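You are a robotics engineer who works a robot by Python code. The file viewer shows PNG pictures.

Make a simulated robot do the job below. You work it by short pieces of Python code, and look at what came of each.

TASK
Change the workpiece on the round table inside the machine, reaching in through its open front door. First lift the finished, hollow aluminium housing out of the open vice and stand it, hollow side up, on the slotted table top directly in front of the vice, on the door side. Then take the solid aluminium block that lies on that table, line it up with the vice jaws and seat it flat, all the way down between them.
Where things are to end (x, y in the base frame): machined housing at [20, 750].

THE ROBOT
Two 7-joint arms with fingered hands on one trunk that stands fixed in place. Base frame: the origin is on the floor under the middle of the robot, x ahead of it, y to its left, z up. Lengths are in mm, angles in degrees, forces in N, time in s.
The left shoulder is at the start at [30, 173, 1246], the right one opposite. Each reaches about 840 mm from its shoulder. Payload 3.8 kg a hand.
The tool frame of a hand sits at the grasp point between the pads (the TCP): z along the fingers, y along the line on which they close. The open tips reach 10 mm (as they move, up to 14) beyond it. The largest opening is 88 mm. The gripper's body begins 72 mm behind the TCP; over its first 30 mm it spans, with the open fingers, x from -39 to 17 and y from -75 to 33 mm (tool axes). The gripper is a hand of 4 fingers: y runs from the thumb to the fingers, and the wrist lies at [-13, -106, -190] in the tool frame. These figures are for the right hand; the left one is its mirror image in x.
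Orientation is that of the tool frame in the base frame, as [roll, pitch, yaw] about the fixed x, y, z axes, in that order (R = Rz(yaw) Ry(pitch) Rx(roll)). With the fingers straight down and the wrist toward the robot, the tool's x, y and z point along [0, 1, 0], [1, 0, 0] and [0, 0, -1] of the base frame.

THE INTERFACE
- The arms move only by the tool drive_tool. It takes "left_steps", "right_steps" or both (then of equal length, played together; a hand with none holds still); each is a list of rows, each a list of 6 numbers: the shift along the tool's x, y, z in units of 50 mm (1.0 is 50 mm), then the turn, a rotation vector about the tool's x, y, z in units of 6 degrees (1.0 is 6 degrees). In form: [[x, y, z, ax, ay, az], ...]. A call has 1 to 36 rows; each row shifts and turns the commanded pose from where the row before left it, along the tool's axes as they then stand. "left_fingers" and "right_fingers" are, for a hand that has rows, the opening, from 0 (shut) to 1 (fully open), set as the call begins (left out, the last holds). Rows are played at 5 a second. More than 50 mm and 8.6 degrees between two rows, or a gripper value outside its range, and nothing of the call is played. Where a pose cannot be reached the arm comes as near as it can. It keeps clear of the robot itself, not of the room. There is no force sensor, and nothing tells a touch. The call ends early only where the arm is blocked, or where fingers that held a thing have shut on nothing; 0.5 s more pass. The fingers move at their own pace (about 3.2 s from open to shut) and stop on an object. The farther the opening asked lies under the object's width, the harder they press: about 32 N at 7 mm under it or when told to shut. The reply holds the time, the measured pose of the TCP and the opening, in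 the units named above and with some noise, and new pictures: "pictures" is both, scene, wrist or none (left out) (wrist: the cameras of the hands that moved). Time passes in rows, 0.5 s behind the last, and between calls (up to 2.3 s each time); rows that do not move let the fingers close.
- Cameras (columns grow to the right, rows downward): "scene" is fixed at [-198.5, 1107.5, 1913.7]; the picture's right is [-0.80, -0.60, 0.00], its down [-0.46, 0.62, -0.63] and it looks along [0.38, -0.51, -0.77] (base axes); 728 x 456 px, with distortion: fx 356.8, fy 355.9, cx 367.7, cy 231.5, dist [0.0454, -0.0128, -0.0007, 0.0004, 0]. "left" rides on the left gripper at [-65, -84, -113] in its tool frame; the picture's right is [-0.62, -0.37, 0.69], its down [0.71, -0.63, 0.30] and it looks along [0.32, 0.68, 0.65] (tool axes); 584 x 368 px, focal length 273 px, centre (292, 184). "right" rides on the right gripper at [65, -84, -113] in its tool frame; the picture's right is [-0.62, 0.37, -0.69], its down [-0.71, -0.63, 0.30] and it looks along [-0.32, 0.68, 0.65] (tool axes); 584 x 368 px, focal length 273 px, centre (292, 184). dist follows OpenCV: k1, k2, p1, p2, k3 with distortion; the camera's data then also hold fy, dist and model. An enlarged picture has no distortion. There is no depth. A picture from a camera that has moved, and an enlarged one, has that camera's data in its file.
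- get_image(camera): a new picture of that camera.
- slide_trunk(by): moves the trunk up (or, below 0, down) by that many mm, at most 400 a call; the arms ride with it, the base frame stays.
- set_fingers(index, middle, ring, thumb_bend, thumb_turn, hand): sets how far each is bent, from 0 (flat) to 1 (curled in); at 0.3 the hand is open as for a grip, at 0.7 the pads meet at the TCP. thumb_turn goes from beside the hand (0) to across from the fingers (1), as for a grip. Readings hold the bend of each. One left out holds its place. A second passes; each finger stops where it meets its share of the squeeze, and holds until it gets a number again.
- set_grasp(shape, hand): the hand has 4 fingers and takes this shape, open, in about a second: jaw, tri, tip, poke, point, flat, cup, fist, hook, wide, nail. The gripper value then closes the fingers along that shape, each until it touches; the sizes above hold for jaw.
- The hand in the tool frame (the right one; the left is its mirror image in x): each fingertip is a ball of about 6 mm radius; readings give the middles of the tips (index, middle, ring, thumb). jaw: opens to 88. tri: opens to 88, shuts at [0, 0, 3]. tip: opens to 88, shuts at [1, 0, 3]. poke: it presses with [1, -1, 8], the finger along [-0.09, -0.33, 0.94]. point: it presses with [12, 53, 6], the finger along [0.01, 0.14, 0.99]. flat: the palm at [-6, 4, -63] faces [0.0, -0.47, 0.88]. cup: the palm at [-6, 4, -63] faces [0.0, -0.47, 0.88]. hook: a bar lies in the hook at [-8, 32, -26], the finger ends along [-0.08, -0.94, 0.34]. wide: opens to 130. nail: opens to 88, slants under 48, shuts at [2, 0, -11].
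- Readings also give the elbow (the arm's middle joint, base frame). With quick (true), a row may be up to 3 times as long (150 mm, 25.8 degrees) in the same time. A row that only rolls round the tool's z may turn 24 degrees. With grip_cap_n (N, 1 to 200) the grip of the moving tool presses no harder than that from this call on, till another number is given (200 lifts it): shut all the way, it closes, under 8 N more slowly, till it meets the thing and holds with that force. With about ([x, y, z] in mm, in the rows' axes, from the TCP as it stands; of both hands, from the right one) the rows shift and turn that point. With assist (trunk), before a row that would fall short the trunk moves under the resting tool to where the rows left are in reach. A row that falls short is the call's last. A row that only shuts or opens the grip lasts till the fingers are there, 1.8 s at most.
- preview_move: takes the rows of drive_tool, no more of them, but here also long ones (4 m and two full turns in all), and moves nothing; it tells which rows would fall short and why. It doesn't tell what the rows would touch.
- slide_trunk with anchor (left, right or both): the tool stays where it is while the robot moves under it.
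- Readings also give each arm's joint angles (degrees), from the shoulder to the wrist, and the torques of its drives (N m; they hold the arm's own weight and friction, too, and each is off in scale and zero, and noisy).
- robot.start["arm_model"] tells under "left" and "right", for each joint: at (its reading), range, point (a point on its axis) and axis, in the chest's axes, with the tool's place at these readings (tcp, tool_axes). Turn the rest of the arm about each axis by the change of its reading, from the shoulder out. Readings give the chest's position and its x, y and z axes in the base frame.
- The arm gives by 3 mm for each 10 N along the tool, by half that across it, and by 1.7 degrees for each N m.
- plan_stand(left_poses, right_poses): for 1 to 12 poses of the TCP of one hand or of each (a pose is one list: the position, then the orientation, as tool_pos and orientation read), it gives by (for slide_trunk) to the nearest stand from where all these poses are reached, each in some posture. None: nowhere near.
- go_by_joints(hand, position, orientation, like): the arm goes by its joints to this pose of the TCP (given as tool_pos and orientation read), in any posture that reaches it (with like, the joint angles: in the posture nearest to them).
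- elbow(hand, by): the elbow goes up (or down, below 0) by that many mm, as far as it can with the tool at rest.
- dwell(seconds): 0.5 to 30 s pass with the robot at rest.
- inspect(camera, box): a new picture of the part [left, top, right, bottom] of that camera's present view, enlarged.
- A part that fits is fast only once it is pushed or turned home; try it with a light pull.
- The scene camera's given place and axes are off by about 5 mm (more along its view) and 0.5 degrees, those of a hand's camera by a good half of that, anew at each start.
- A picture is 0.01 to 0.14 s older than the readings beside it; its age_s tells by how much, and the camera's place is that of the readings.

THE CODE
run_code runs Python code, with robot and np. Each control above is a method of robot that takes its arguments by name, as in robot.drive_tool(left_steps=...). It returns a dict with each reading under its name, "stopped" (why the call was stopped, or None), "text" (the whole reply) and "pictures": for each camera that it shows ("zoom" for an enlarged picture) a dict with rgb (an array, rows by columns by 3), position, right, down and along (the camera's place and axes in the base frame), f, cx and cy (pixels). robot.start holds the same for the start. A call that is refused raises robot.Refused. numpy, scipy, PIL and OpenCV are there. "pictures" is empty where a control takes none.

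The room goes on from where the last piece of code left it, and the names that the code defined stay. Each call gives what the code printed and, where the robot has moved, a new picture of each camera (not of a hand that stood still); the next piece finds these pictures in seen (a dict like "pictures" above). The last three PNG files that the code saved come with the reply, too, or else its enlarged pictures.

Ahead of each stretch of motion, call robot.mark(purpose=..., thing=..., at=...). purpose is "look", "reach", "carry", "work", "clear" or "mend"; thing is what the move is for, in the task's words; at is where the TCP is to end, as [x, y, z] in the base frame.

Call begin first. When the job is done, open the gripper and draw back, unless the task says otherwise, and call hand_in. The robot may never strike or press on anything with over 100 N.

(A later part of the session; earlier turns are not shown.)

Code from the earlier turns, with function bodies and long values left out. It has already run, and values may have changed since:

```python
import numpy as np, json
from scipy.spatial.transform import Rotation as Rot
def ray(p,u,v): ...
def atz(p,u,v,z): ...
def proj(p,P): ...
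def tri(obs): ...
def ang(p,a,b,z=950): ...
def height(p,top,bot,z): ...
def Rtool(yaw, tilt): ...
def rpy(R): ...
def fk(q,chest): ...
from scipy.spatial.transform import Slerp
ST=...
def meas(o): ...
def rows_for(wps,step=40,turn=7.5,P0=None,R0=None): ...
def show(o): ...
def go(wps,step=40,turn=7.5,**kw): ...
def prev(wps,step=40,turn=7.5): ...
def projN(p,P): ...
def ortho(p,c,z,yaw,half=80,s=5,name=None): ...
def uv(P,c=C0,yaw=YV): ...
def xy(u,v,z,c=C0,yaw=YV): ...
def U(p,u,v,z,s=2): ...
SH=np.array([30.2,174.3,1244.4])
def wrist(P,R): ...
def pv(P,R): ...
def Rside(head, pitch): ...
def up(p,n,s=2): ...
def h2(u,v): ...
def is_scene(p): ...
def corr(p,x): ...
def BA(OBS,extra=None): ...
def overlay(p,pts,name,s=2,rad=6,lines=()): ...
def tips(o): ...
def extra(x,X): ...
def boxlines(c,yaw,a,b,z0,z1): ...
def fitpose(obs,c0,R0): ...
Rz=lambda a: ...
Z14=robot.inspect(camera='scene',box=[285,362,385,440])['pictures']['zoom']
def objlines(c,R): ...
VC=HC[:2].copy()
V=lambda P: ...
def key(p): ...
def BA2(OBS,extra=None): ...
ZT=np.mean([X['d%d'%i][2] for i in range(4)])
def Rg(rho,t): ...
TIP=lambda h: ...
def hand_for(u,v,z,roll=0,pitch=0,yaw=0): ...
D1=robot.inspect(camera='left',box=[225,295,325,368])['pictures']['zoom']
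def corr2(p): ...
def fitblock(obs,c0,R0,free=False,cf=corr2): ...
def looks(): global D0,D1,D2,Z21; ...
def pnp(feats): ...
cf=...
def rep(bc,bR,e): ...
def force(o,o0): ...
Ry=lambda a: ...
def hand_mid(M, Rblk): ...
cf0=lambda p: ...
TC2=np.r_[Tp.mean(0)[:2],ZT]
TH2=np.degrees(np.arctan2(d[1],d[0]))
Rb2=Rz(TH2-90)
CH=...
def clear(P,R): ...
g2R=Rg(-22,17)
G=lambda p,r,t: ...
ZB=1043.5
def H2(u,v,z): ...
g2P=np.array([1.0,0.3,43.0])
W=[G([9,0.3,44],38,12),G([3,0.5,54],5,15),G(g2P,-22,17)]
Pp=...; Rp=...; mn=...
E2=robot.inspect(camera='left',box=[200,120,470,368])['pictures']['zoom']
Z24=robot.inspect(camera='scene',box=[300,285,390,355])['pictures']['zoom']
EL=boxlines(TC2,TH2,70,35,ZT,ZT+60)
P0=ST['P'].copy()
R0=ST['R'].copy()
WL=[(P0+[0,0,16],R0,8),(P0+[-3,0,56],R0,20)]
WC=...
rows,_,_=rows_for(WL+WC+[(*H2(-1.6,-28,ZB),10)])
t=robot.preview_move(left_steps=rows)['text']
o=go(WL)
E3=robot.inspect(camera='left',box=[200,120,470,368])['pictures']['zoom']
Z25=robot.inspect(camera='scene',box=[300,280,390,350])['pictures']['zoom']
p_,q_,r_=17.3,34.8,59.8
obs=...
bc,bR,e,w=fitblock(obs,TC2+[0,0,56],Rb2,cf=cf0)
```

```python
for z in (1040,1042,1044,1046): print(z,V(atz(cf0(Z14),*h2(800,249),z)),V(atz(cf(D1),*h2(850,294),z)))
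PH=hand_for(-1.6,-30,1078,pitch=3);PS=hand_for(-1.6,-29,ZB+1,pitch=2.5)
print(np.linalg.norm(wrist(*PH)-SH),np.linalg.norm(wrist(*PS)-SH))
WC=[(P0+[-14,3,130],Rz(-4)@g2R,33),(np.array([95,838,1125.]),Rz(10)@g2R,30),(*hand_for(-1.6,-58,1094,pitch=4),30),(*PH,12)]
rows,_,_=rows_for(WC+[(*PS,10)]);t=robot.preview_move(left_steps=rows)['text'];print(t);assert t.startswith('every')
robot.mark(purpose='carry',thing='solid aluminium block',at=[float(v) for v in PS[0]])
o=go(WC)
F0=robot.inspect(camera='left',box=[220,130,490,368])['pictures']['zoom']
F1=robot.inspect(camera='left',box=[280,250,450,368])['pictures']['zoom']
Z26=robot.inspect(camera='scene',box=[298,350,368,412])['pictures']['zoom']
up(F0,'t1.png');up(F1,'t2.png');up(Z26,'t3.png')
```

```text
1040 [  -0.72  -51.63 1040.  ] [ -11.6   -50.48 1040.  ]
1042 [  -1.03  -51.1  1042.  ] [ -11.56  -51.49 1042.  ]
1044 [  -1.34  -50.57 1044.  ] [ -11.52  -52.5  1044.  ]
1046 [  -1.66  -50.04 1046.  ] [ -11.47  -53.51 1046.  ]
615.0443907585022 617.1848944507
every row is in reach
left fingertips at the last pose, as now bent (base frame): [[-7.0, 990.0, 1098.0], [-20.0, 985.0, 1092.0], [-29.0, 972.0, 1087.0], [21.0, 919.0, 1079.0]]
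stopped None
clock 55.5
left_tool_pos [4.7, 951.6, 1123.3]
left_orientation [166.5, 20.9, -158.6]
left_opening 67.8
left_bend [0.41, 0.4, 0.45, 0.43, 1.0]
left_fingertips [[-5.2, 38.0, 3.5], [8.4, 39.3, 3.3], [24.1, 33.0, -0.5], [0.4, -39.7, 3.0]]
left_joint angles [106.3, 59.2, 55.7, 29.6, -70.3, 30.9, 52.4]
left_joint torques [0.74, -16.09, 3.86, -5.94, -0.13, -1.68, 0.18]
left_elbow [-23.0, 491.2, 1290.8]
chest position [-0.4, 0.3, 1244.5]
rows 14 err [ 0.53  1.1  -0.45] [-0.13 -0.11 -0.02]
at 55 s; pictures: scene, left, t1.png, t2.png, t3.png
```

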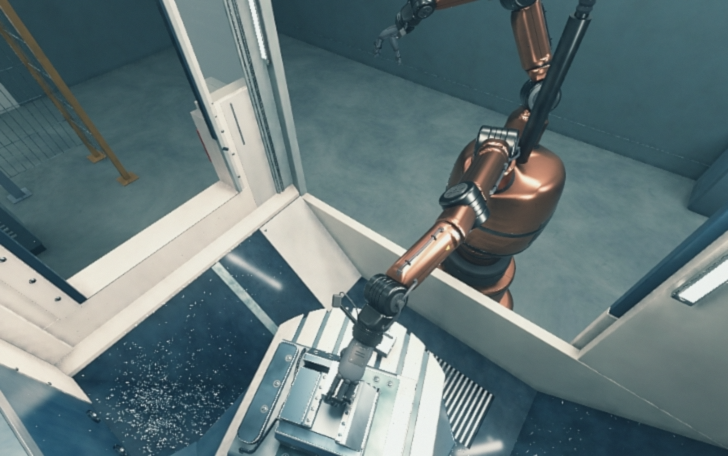

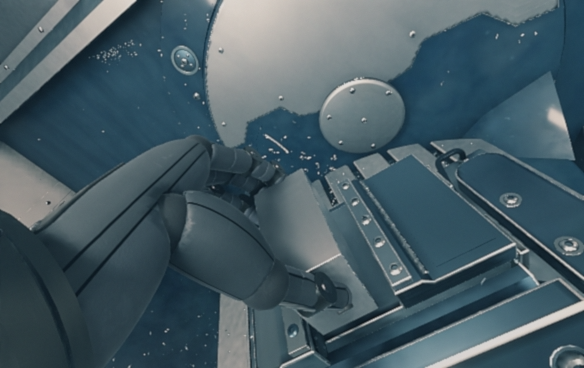

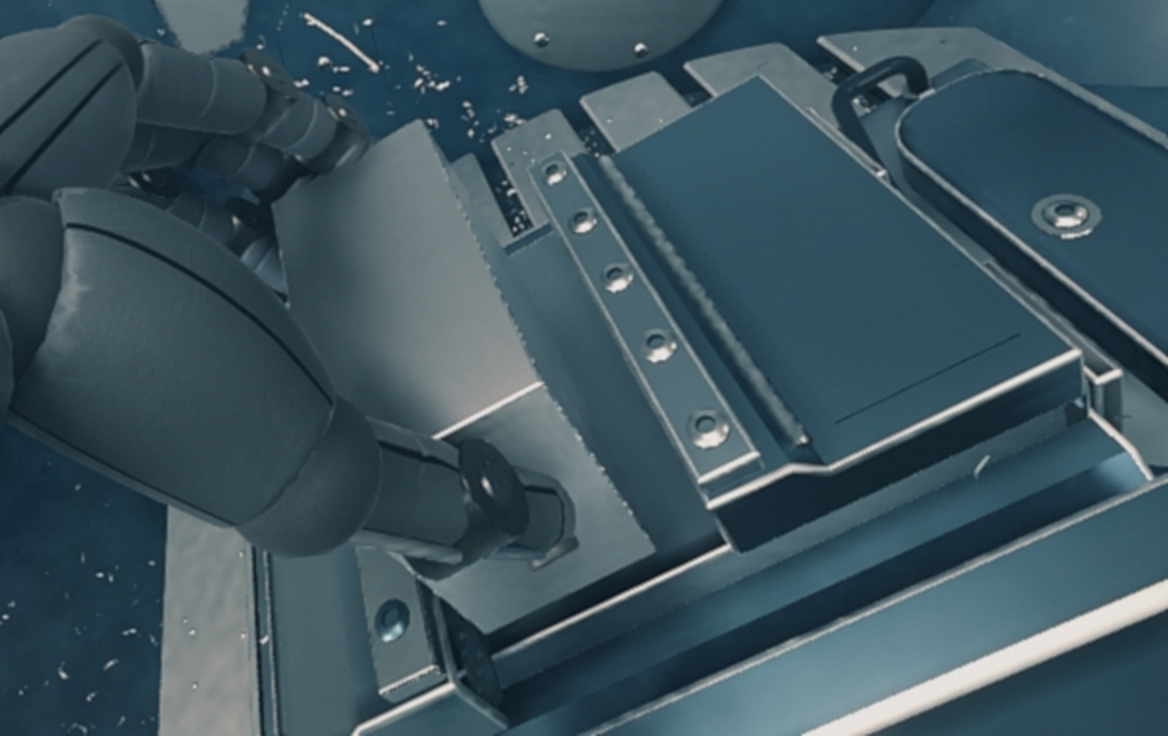

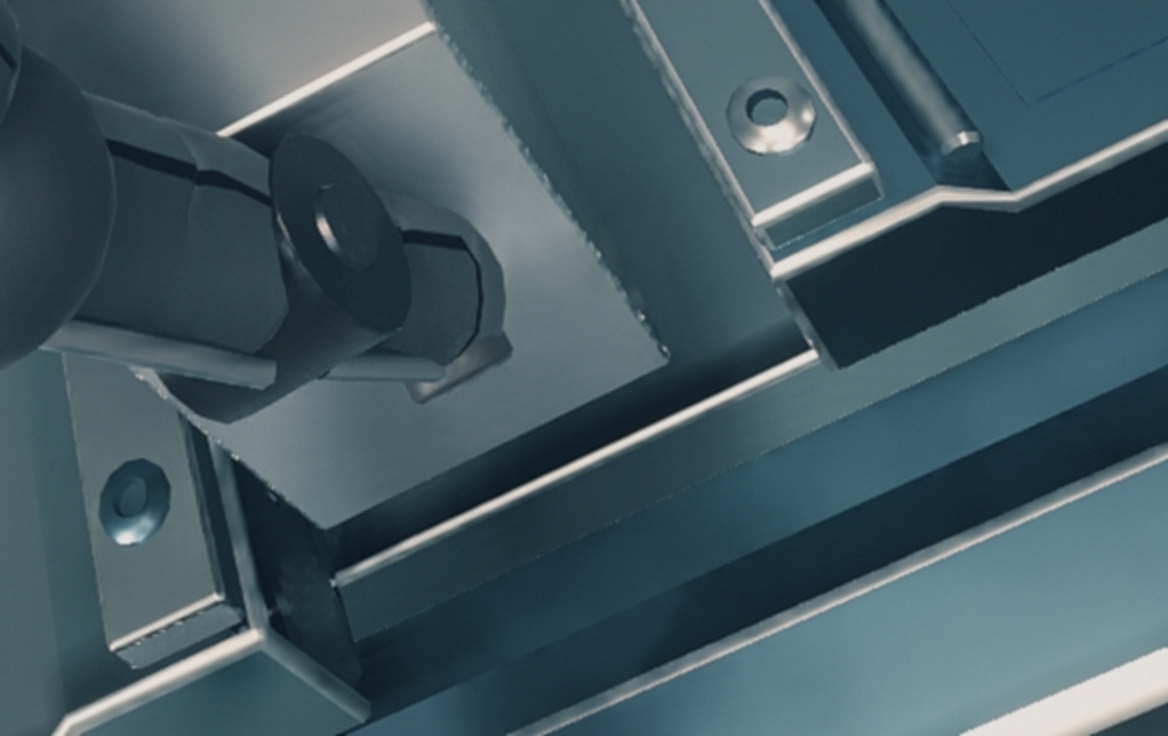

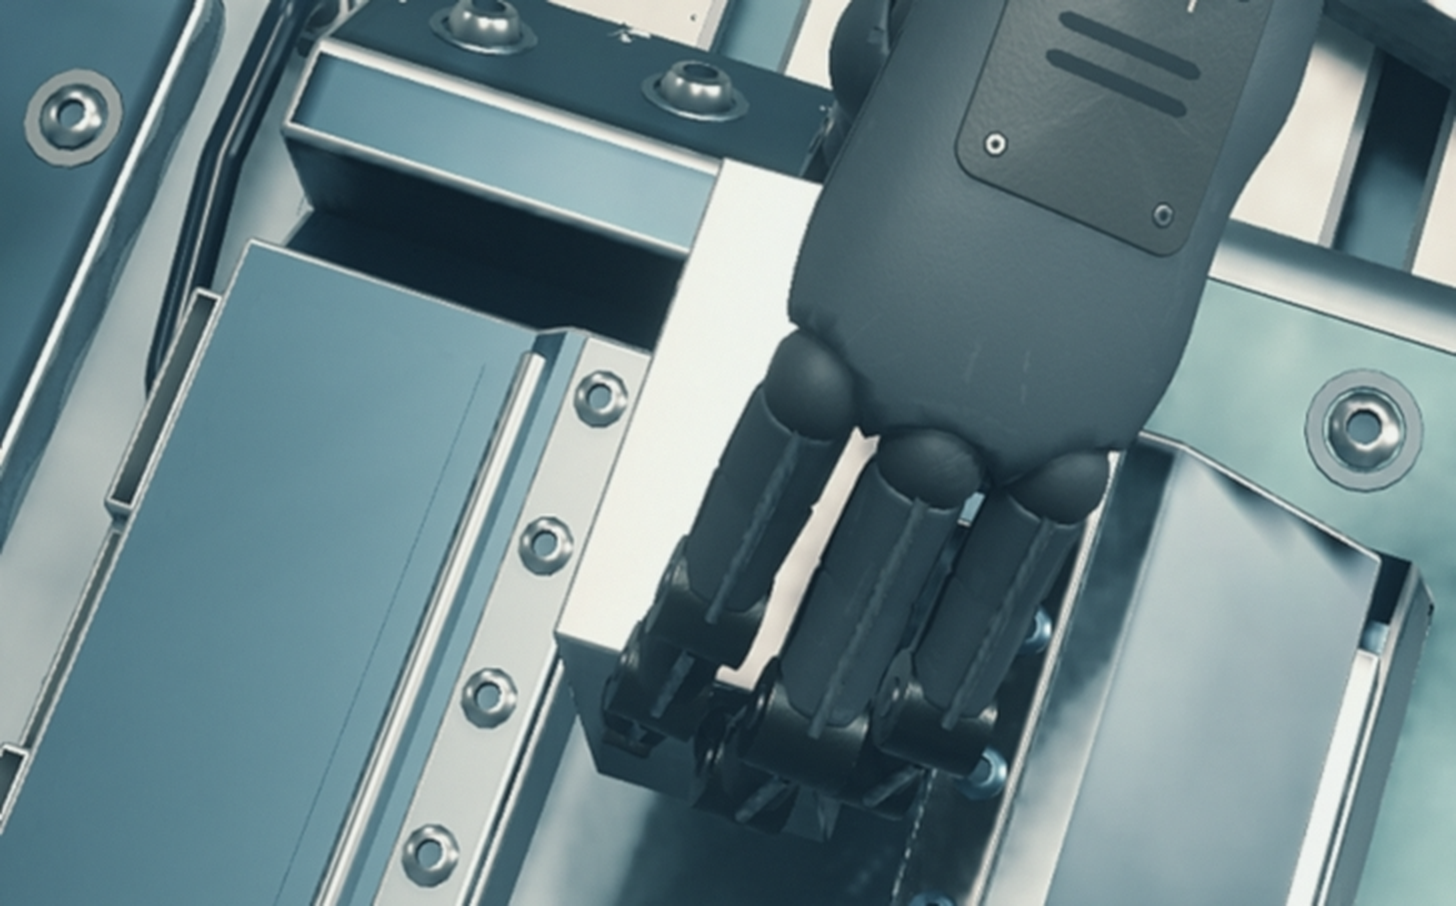

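```python
cf=pnp([(F1,(131,494),'sR1'),(F1,(222,596),'stripR'),(F1,(261,636),'jawR'),(F1,(869,167),'stripLo'),(F1,(755,223),'stripL'),(F1,(776,273),'jawL'),(F1,(766,106),'sL1'),(F0,(552,172),'sL5'),(F0,(1079,353),'rearF'),(F0,(758,74),'rearB')])
obs=[(F0,(421,119),(p_,q_,r_)),(F1,(435,25),(p_,-q_,r_)),(F1,(670,358),(p_,-q_,.2)),(F1,(321,529),(-p_,-q_,.2)),(F0,(271,204),(-p_,q_,r_)),
(Z26,(555,634),(p_,q_,r_)),(Z26,(723,157),(p_,-q_,r_)),(Z26,(598,770),(p_,q_,.2)),(Z26,(829,841),(-p_,q_,.2))]
bc,bR,e,w=fitblock(obs,xy(-2,-30,1078,VC,20),Rz(20),cf=cf);print(V(bc),np.round(rpy(Rz(-20)@bR),2),e)
for z in (1040,1042,1044,1046): print(z,V(atz(cf0(Z14),*h2(800,249),z)),V(atz(cf(F1),*h2(580,465),z)),'far',V(atz(cf0(Z14),*h2(600,843),z)),V(atz(cf(F0),*h2(530,243),z)))
bc_t=ST['R'].T@(bc-ST['P']);bR_t=ST['R'].T@bR
for pit,v in ((2,-31),(2.5,-29),(3,-29),(3.5,-28)): print(pit,v,np.linalg.norm(wrist(*hand_for(-1.6,v,1043,pitch=pit))-SH))
```

```text
cam [ 0.6  -0.43  0.12 -0.03  0.02 -0.03] 12.959926159593271
[  -2.48  -27.96 1077.86] [2.54 1.81 1.44] [0.59 0.24 0.5  0.63 0.82 0.28 0.22 0.73 0.53]
1040 [  -0.72  -51.63 1040.  ] [  -1.41  -50.44 1040.  ] far [  -1.21   57.39 1040.  ] [  17.53   61.16 1040.  ]
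1042 [  -1.03  -51.1  1042.  ] [  -1.06  -51.38 1042.  ] far [  -1.52   57.67 1042.  ] [  17.68   59.05 1042.  ]
1044 [  -1.34  -50.57 1044.  ] [  -0.71  -52.33 1044.  ] far [  -1.84   57.95 1044.  ] [  17.83   56.94 1044.  ]
1046 [  -1.66  -50.04 1046.  ] [  -0.36  -53.27 1046.  ] far [  -2.15   58.23 1046.  ] [  17.98   54.84 1046.  ]
2 -31 612.542428363108
2.5 -29 612.9048873190588
3 -29 611.3581011042091
3.5 -28 610.7876415027986
at 55 s; pictures: none, as the robot has not moved
```

```python
ZB=1042.3
PS=hand_for(-1.6,-25,ZB+0.6,pitch=2.5);PS1=hand_for(-1.6,-25,ZB+6,pitch=2.5)
print(np.linalg.norm(wrist(*PS)-SH))
robot.mark(purpose='carry',thing='solid aluminium block',at=[float(v) for v in PS[0]])
o=go([(*PS1,8),(*PS,2)])
robot.mark(purpose='clear',thing='solid aluminium block',at=[float(v) for v in PS[0]])
o=robot.drive_tool(left_steps=[[0]*6],left_fingers=1.0);show(o)
F0=robot.inspect(camera='left',box=[220,120,490,368])['pictures']['zoom']
F1=robot.inspect(camera='left',box=[270,220,440,358])['pictures']['zoom']
Z26=robot.inspect(camera='scene',box=[298,355,368,417])['pictures']['zoom']
up(F0,'t1.png');up(F1,'t2.png');up(Z26,'t3.png')
```

```text
616.7553478988584
stopped None
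clock 56.9
left_tool_pos [1.8, 954.1, 1088.7]
left_orientation [166.4, 22.4, -160.2]
left_opening 67.8
left_bend [0.4, 0.4, 0.45, 0.43, 0.99]
left_fingertips [[-4.1, 39.7, 3.2], [8.4, 39.3, 3.3], [24.1, 33.0, -0.5], [0.6, -38.8, 3.0]]
left_joint angles [106.5, 63.1, 56.5, 28.3, -68.7, 26.9, 49.3]
left_joint torques [1.0, -15.19, 3.91, -4.85, -0.03, -1.29, 0.15]
left_elbow [-25.4, 491.8, 1264.1]
chest position [-0.2, 0.5, 1244.6]
rows 7 err [-0.76  1.06 -0.14] [-0.11  0.22 -0.15]
stopped None
clock 58.3
left_tool_pos [1.9, 954.2, 1088.3]
left_orientation [166.4, 22.4, -160.2]
left_opening 82.5
left_bend [0.31, 0.3, 0.3, 0.34, 0.98]
left_fingertips [[-4.8, 48.7, 3.3], [9.0, 50.1, 3.2], [22.8, 49.9, -0.2], [0.4, -49.4, 0.3]]
left_joint angles [106.1, 63.5, 56.7, 27.4, -68.5, 27.1, 48.6]
left_joint torques [0.75, -13.74, 3.27, -4.56, 0.02, -0.81, 0.03]
left_elbow [-25.4, 494.5, 1261.9]
chest position [-0.2, 0.1, 1244.5]
at 58 s; pictures: scene, left, t1.png, t2.png, t3.png
```

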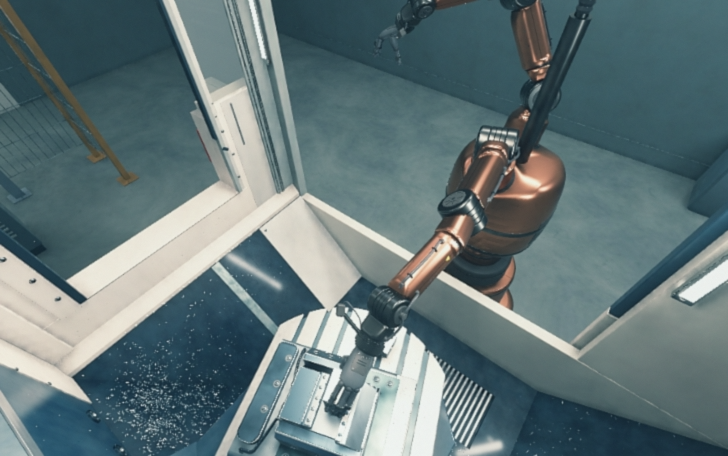

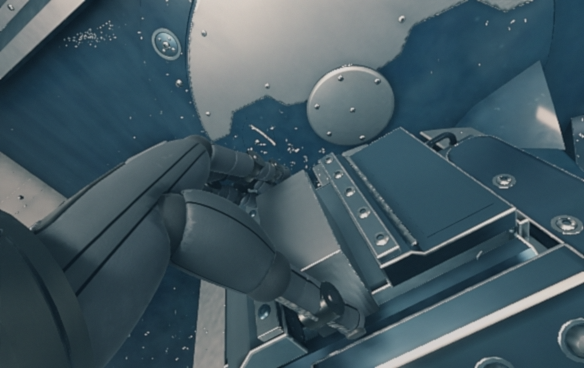

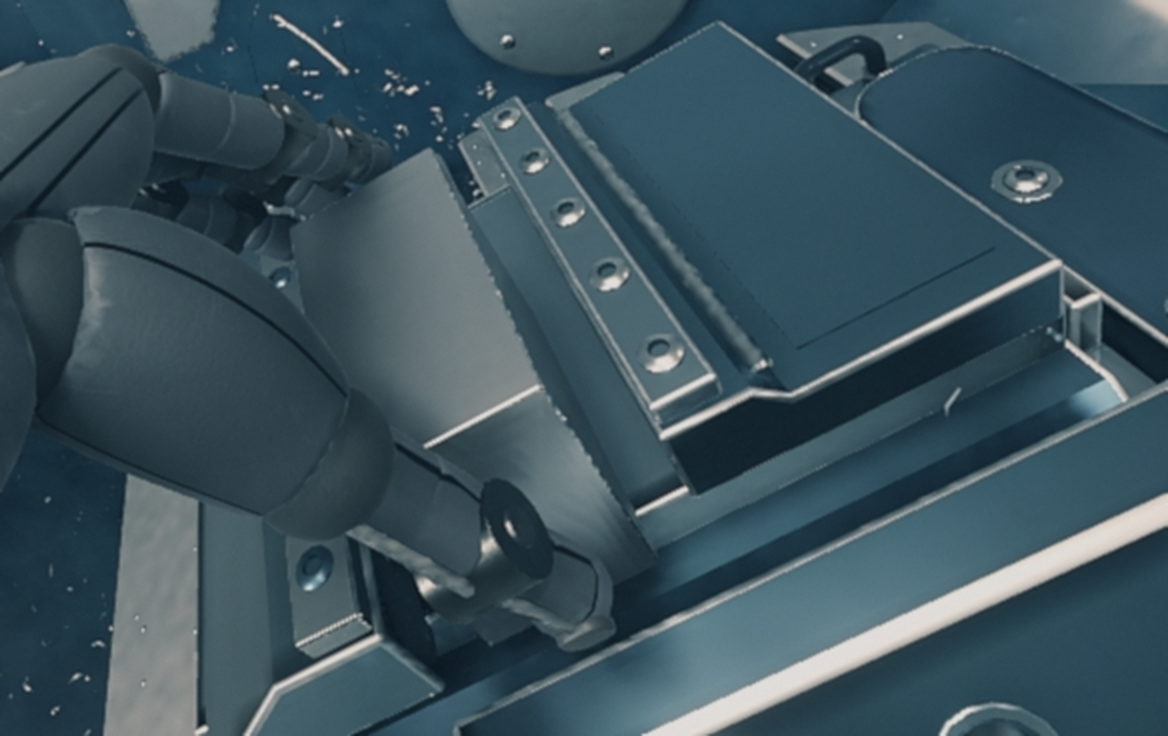

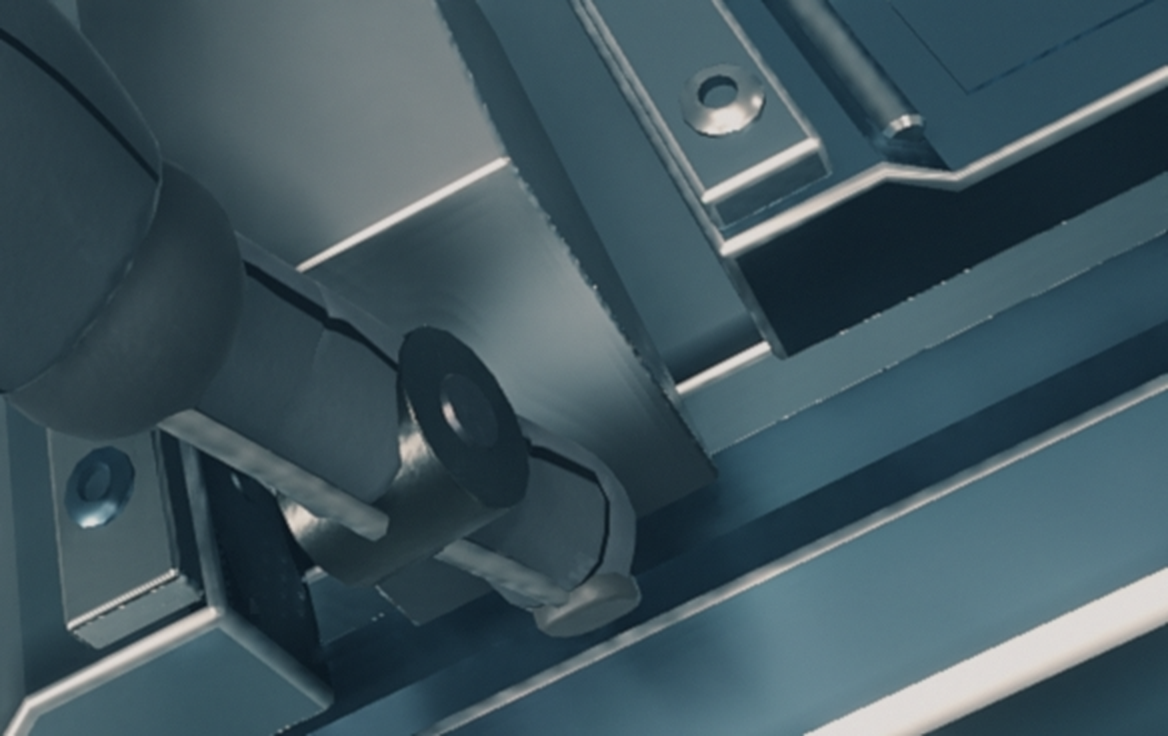

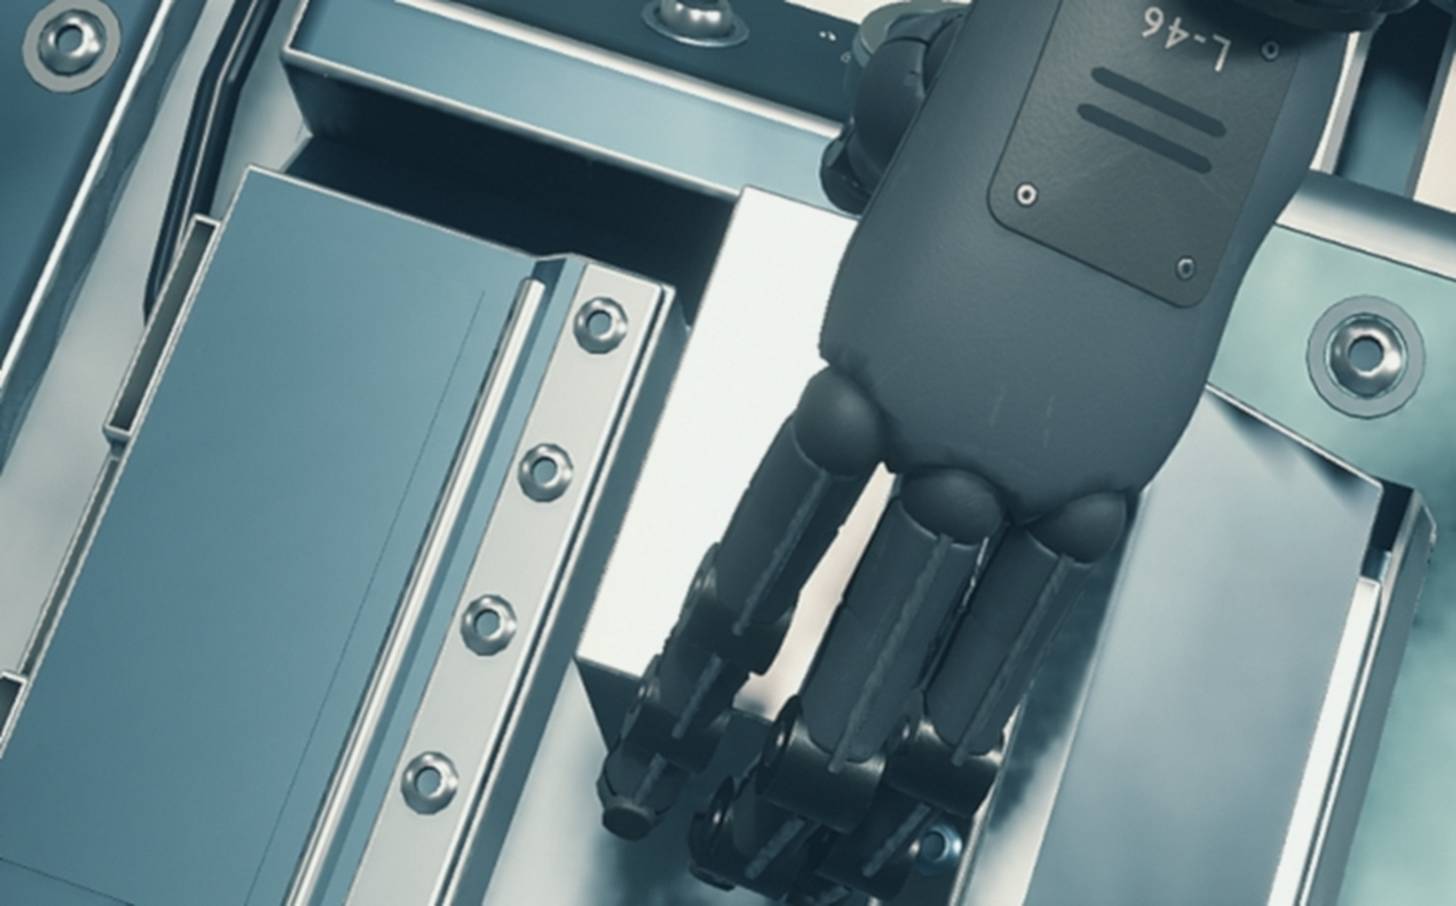

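```python
cf=pnp([(F1,(96,481),'sR1'),(F1,(180,572),'stripR'),(F1,(219,612),'jawR'),(F1,(817,143),'stripLo'),(F1,(705,200),'stripL'),(F1,(724,252),'jawL'),(F1,(717,91),'sL1'),(F0,(506,116),'sL5'),(F0,(1060,263),'rearF'),(F0,(718,22),'rearB')])
obs=[(F0,(431,147),(p_,q_,r_)),(F1,(508,160),(p_,-q_,r_)),(F1,(718,475),(p_,-q_,.2)),(F1,(416,626),(-p_,-q_,.2)),(F0,(291,228),(-p_,q_,r_)),
(Z26,(574,656),(p_,q_,r_)),(Z26,(745,184),(p_,-q_,r_))]
bc,bR,e,w=fitblock(obs,xy(-2,-25,1043,VC,20),Rz(20),cf=cf);print(V(bc),np.round(rpy(Rz(-20)@bR),2),e)
TC2,Rb2=bc.copy(),Rz(20+rpy(Rz(-20)@bR)[2])
th=np.array([0.4,-50,0.6]);print('thumb',Rb2.T@(ST['P']+ST['R']@th-TC2),Rb2.T@(tips(o)[3]-TC2),clear(ST['P'],ST['R']))
o_,d=ray(cf(F1),*h2(572,515));T_=ST['P']+ST['R']@th;print('thumb seen',Rb2.T@(o_+d*((T_-o_)@d)-TC2))
def TP(u,v,h,r,t):
    R=Rb2@Rg(r,t);return TC2+Rb2@np.array([u,v,h],float)-R@th,R
s=0.5-V(bc)[1];print(s)
WP=[TP(0.3,-44,27,-20,31),TP(0.3,-40.5+s,27,-20,33)]
Pp,Rp=ST['P'],ST['R'];s_=Slerp([0,1],Rot.from_matrix([Rp,WP[0][1]]))
for f in (.25,.5,.75,1):
    P=Pp+(WP[0][0]-Pp)*f;R=s_(f).as_matrix();print(clear(P,R),V(P+R@[23,50,0]))
print(clear(*TP(0.3,-40.5,27,-20,31)))
print([np.linalg.norm(wrist(*w)-SH) for w in WP])
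prev([(*WP[0],6),(*WP[1],4)],turn=5)
```

```text
cam [ 1.26  0.42  0.01 -0.09  0.02  0.01] 12.488409321726692
[  -2.25  -27.32 1042.93] [-0.19  0.57  0.26] [0.42 0.14 0.54 0.56 0.49 0.24 0.15]
thumb [  5.21 -49.62  34.34] [  4.66 -47.81  34.21] {'i': 3.0, 'm': 6.9, 'r': 8.5, 't': 8.6, 'p': 41.7}
thumb seen [  7.56 -49.18  34.18]
27.822518719751326
{'i': 4.2, 'm': 6.1, 'r': 9.7, 't': 7.6, 'p': 42.8} [ -30.56   19.03 1096.04]
{'i': 5.8, 'm': 5.2, 'r': 11.4, 't': 6.3, 'p': 43.5} [ -34.18   17.61 1101.15]
{'i': 8.0, 'm': 5.8, 'r': 13.8, 't': 4.7, 'p': 43.7} [ -37.72   15.9  1106.17]
{'i': 11.2, 'm': 8.9, 'r': 17.6, 't': 2.9, 'p': 43.5} [ -41.17   13.91 1111.08]
{'i': 12.8, 'm': 11.0, 'r': 18.8, 't': -0.6, 'p': 43.5}
[np.float64(583.8468198831437), np.float64(610.1073414023759)]
12 every row is in reach
left fingertips at the last pose, as now bent (base frame): [[-34.0, 1017.0, 1120.0], [-48.0, 1013.0, 1116.0], [-60.0, 1007.0, 1113.0], [6.0, 943.0, 1069.0]]
at 58 s; pictures: scene
```

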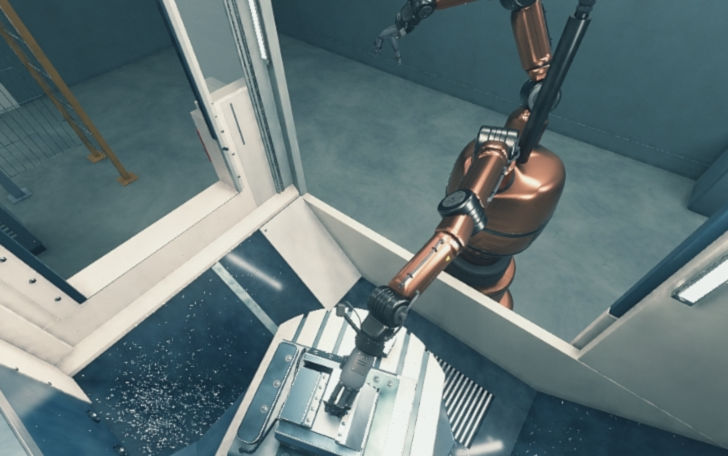

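```python
WP=[TP(-0.8,-44,24,-20,31),TP(-0.8,-40.5+s/2,24,-20,32),TP(-0.8,-40.5+s,24,-20,33)]
print(clear(*WP[0]))
robot.mark(purpose='work',thing='solid aluminium block',at=[float(v) for v in WP[2][0]])
o=go([(*WP[0],6),(*WP[1],4)],turn=5)
F0=robot.inspect(camera='left',box=[250,150,500,368])['pictures']['zoom']
Z27=robot.inspect(camera='scene',box=[296,365,366,427])['pictures']['zoom']
Lx=boxlines(TC2+Rb2@[0,s/2,0],110,70,35,bc[2],bc[2]+60)
overlay(F0,tips(o),'t1.png',lines=Lx);overlay(Z27,[],'t2.png',lines=Lx)
```

```text
{'i': 8.5, 'm': 7.5, 'r': 17.7, 't': 2.9, 'p': 41.1}
stopped None
clock 60.6
left_tool_pos [-12.9, 965.7, 1093.3]
left_orientation [148.0, 19.7, -159.6]
left_opening 86.8
left_bend [0.31, 0.3, 0.3, 0.29, 0.97]
left_fingertips [[-4.8, 48.7, 3.3], [9.0, 50.1, 3.2], [22.8, 49.9, -0.2], [-0.3, -51.2, 1.1]]
left_joint angles [104.0, 56.9, 33.2, 45.0, -133.0, 21.9, 132.2]
left_joint torques [1.03, -14.01, 3.01, -6.06, -0.17, 0.54, 0.11]
left_elbow [-20.2, 491.8, 1288.0]
chest position [-0.1, 0.0, 1244.8]
rows 9 err [0.4  0.77 0.86] [-0.1   0.28  0.14]
at 61 s; pictures: scene, left, t1.png, t2.png
```

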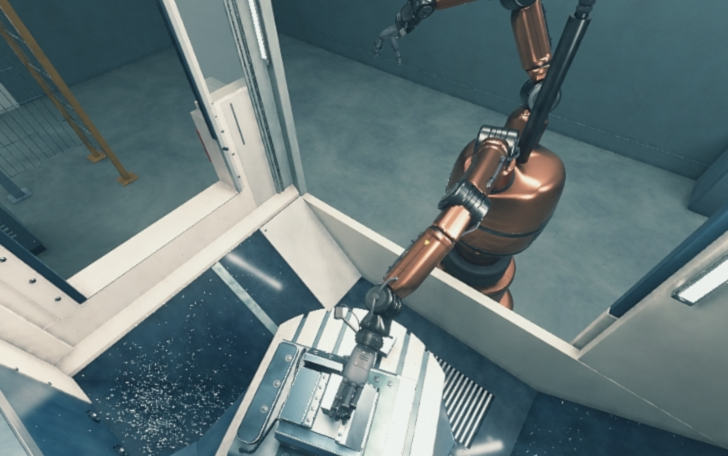

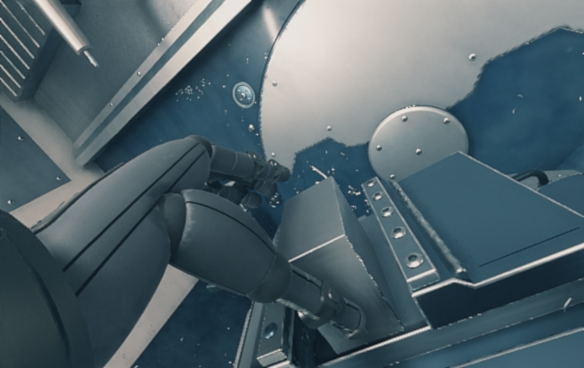

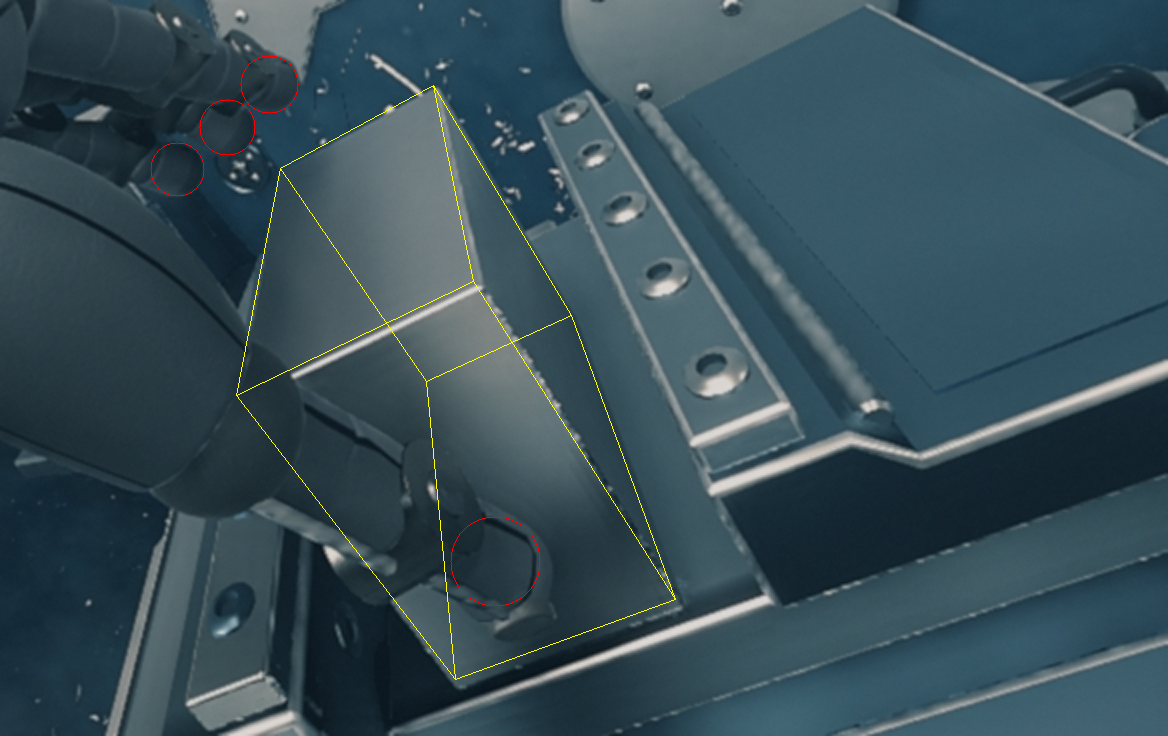

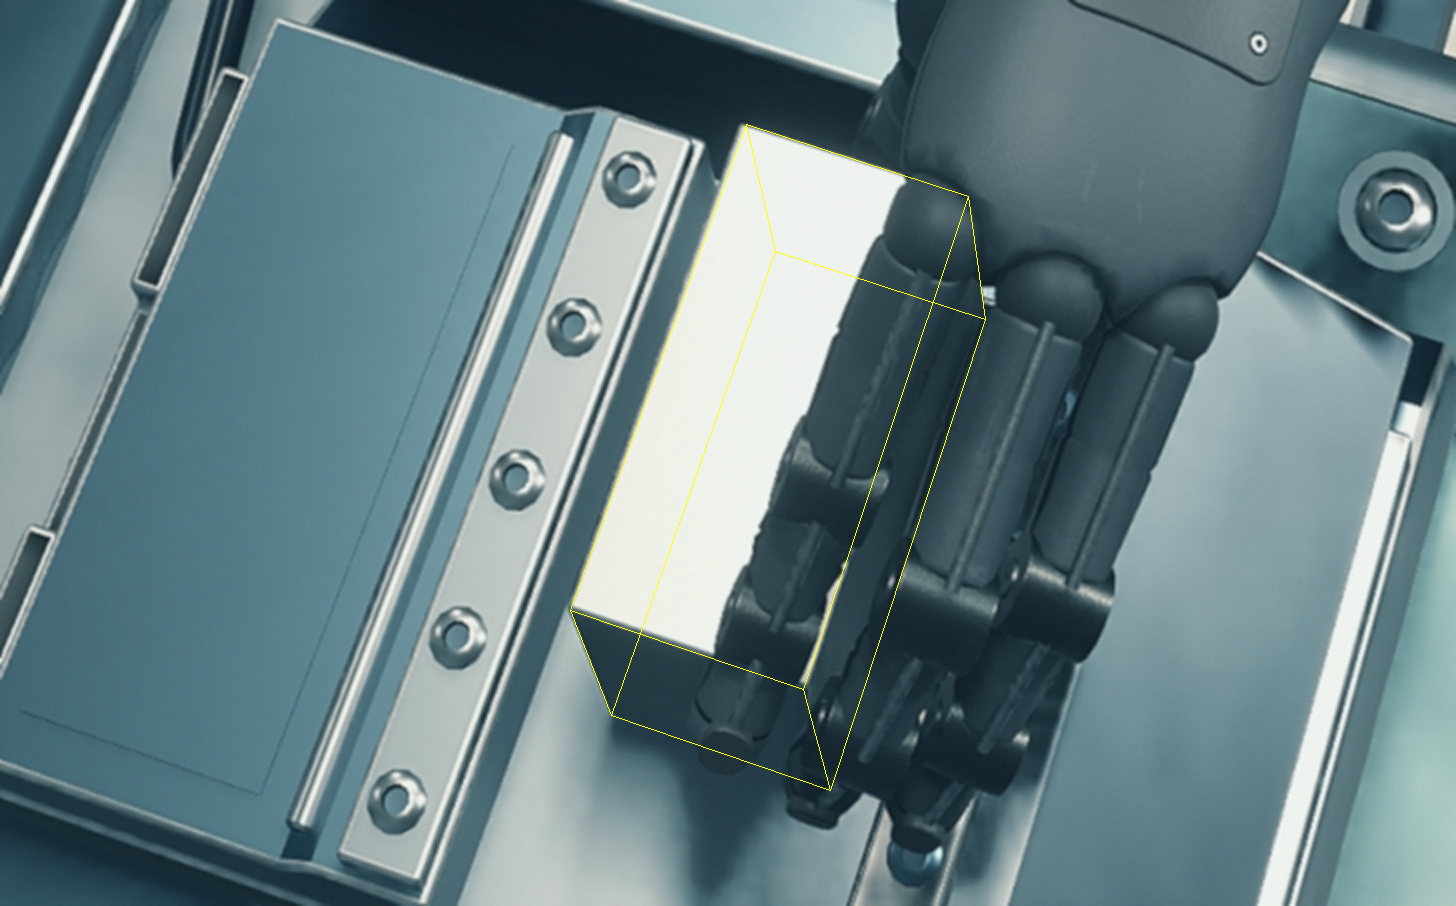

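```python
WP[2]=TP(-0.8,-40+s,24,-20,33)
WO=[(*TP(-0.8,-40+s-14,32,-20,32),9),(*TP(0,-40+s-45,90,-16,28),24),(np.array([50,800,1230.]),Rtool(95,12),42),(np.array([150,620,1280.]),Rtool(65,3),45),(np.array([250,450,1290.]),Rtool(30,0),45)]
rows,_,_=rows_for([(*WP[2],4)]+WO);t=robot.preview_move(left_steps=rows)['text'];print(len(rows),t)
o=go([(*WP[2],4)])
if t.startswith('every'):
    robot.mark(purpose='clear',thing='solid aluminium block',at=[250,450,1290])
    o=go(WO[:2])
    G0=robot.inspect(camera='left',box=[270,170,520,368])['pictures']['zoom'];up(G0,'t1.png')
    o=go(WO[2:])
Z28=robot.inspect(camera='scene',box=[292,368,372,438])['pictures']['zoom']
Z29=robot.inspect(camera='scene',box=[250,300,450,456])['pictures']['zoom']
up(Z28,'t2.png');up(Z29,'t3.png')
```

```text
23 every row is in reach
left fingertips at the last pose, as now bent (base frame): [[294.0, 470.0, 1287.0], [289.0, 483.0, 1287.0], [282.0, 495.0, 1290.0], [206.0, 425.0, 1289.0]]
stopped None
clock 61.8
left_tool_pos [-16.6, 978.6, 1093.5]
left_orientation [147.1, 19.9, -160.1]
left_opening 86.8
left_bend [0.31, 0.3, 0.3, 0.29, 0.97]
left_fingertips [[-4.8, 48.7, 3.3], [9.0, 50.1, 3.2], [22.8, 49.9, -0.2], [0.2, -49.0, 0.7]]
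left_joint angles [101.6, 60.7, 31.4, 35.7, -126.0, 18.5, 124.7]
left_joint torques [0.47, -13.7, 1.9, -6.99, -0.09, 0.3, 0.04]
left_elbow [-10.3, 495.0, 1269.0]
chest position [-0.1, 0.1, 1244.8]
rows 4 err [1.76 0.69 0.37] [-0.12  0.06 -0.4 ]
stopped None
clock 63.3
left_tool_pos [0.4, 939.8, 1154.2]
left_orientation [151.8, 16.1, -160.0]
left_opening 85.1
left_bend [0.31, 0.3, 0.3, 0.32, 0.97]
left_fingertips [[-4.8, 48.7, 3.3], [9.0, 50.1, 3.2], [22.8, 49.9, -0.2], [0.2, -49.0, 0.7]]
left_joint angles [105.3, 43.2, 30.0, 57.0, -113.3, 21.4, 117.0]
left_joint torques [0.34, -12.53, 2.66, -6.8, -0.05, 0.09, 0.0]
left_elbow [-14.8, 471.4, 1365.5]
chest position [-0.3, 0.3, 1244.8]
rows 5 err [ 0.5   0.71 -1.91] [ 0.21 -0.03 -0.21]
stopped None
clock 66.7
left_tool_pos [249.9, 451.2, 1289.4]
left_orientation [179.8, 0.1, 119.8]
left_opening 85.1
left_bend [0.31, 0.3, 0.3, 0.32, 0.97]
left_fingertips [[-4.8, 48.7, 3.3], [9.0, 50.1, 3.2], [22.8, 49.9, -0.2], [0.2, -49.0, 0.7]]
left_joint angles [82.3, -29.4, 19.6, 124.2, 33.8, 38.3, -55.2]
left_joint torques [-0.96, -2.5, -0.61, -6.99, 0.34, -0.22, 0.02]
left_elbow [26.4, 154.0, 1567.9]
chest position [-0.4, 0.2, 1244.9]
rows 14 err [-0.1  1.2 -0.6] [ 0.01 -0.22 -0.2 ]
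at 67 s; pictures: scene, left, t1.png, t2.png, t3.png
```

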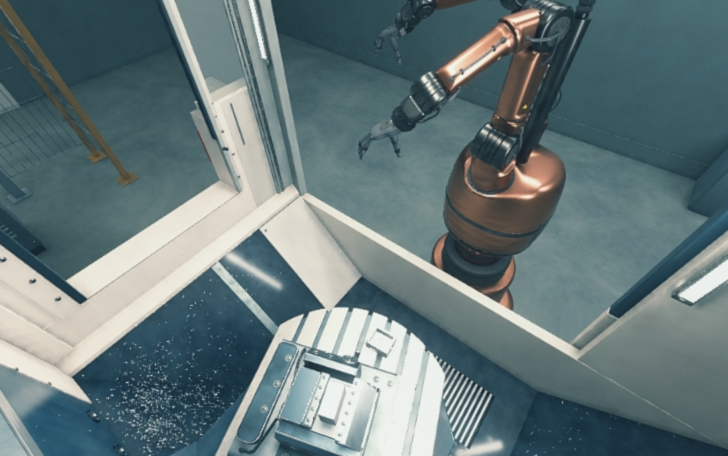

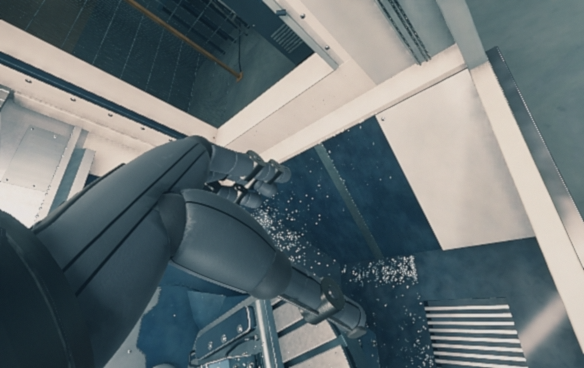

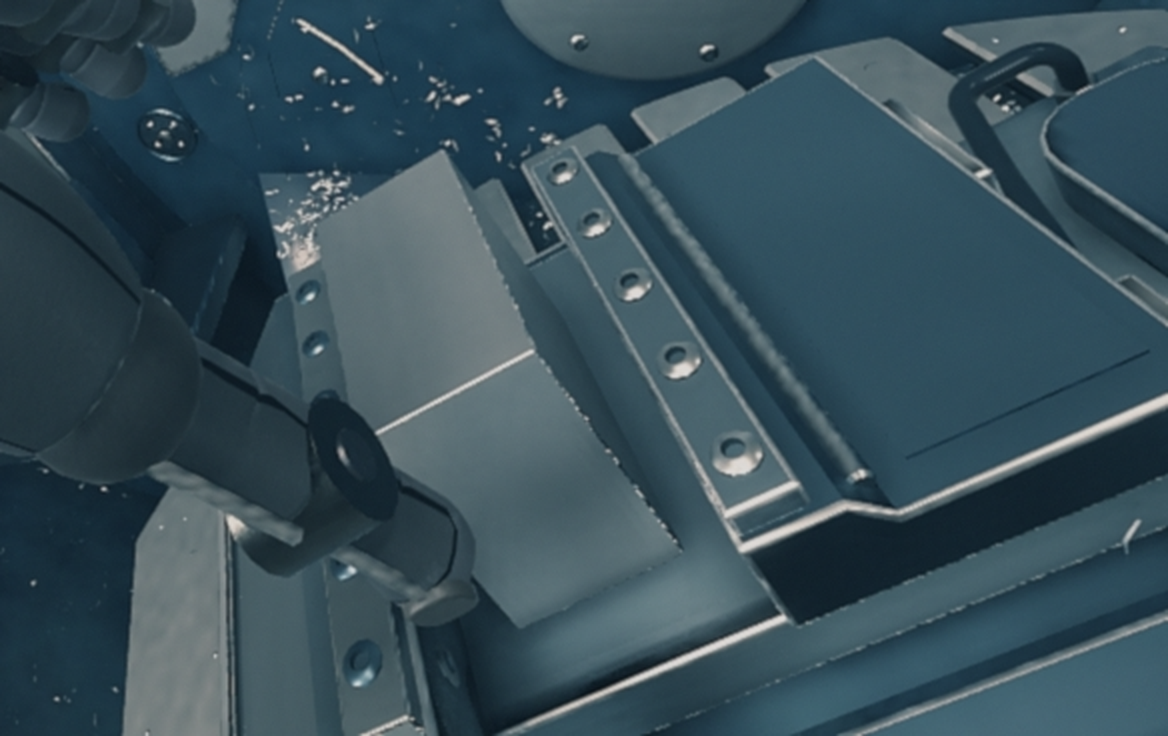

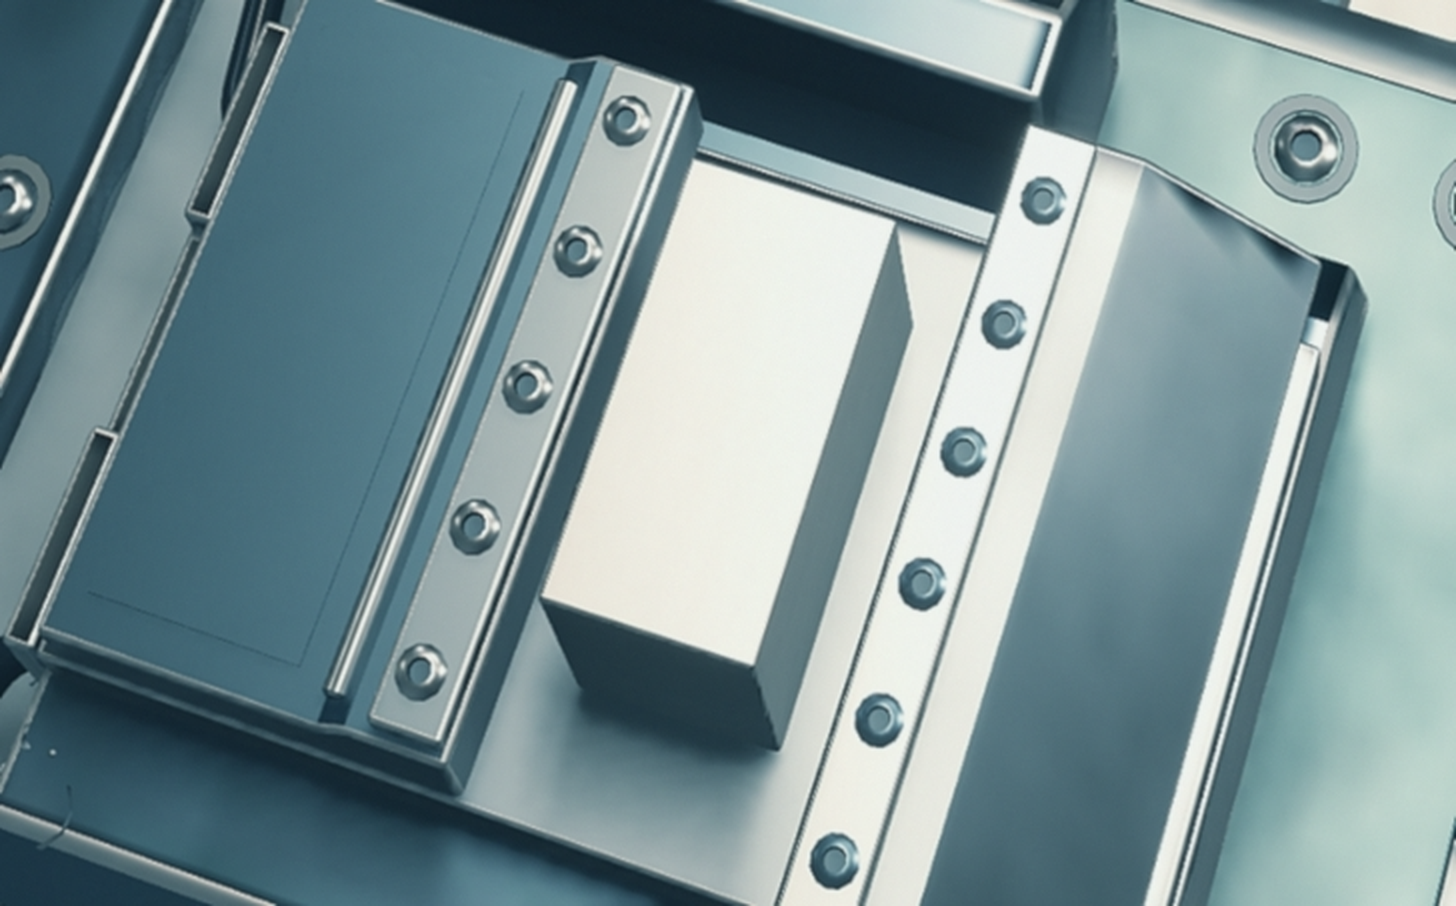

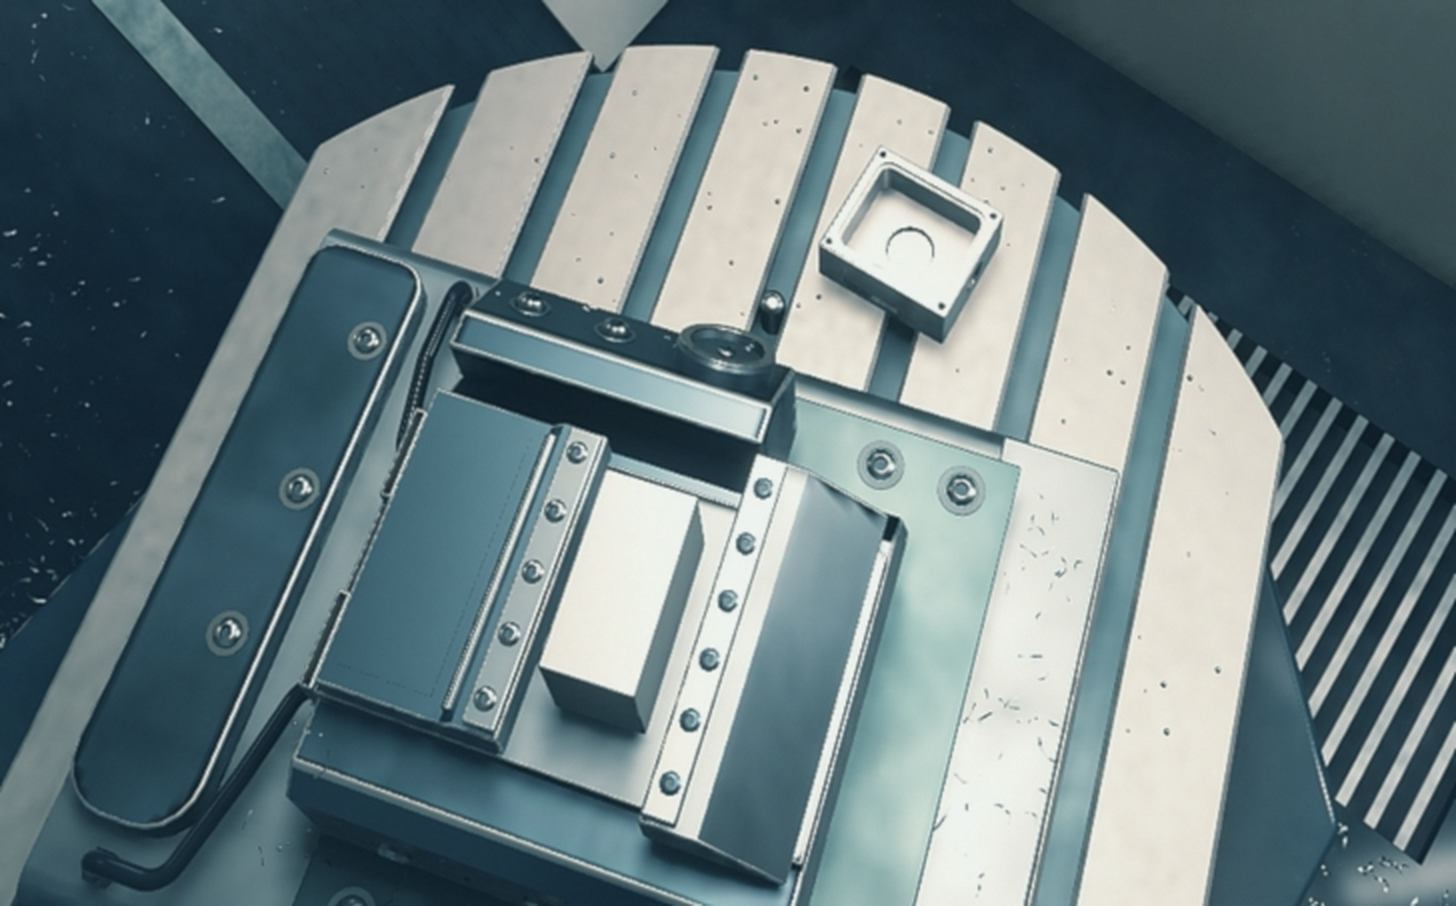

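```python
obs=[(G0,(443,150),(p_,q_,r_)),(G0,(534,352),(p_,-q_,r_)),(G0,(682,551),(p_,-q_,.2)),(G0,(520,629),(-p_,-q_,.2)),
(Z28,(540,598),(p_,q_,r_)),(Z28,(695,159),(p_,-q_,r_)),(Z28,(897,222),(-p_,-q_,r_)),(Z28,(754,668),(-p_,q_,r_)),(Z28,(779,751),(-p_,q_,.2)),(Z28,(913,326),(-p_,-q_,.2))]
bc,bR,e,w=fitblock(obs,xy(-2,0,1043,VC,20),Rz(20),cf=cf0);print(bc,V(bc),np.round(rpy(Rz(-20)@bR),2),e)
print('housing',np.mean([atz(cf0(Z29),*h2(*p),ZT+35) for p in [(882,154),(993,216),(941,305),(828,241)]],0))
```

```text
[  -8.04  980.37 1041.64] [  -1.76    0.85 1041.64] [0.05 0.1  0.87] [1.24 0.6  0.83 0.16 0.3  0.14 0.96 0.81 0.49 0.67]
housing [ 23.45 748.78 932.35]
at 67 s; pictures: none, as the robot has not moved
```

Request:
hand_in()

```text
Handed in.
```

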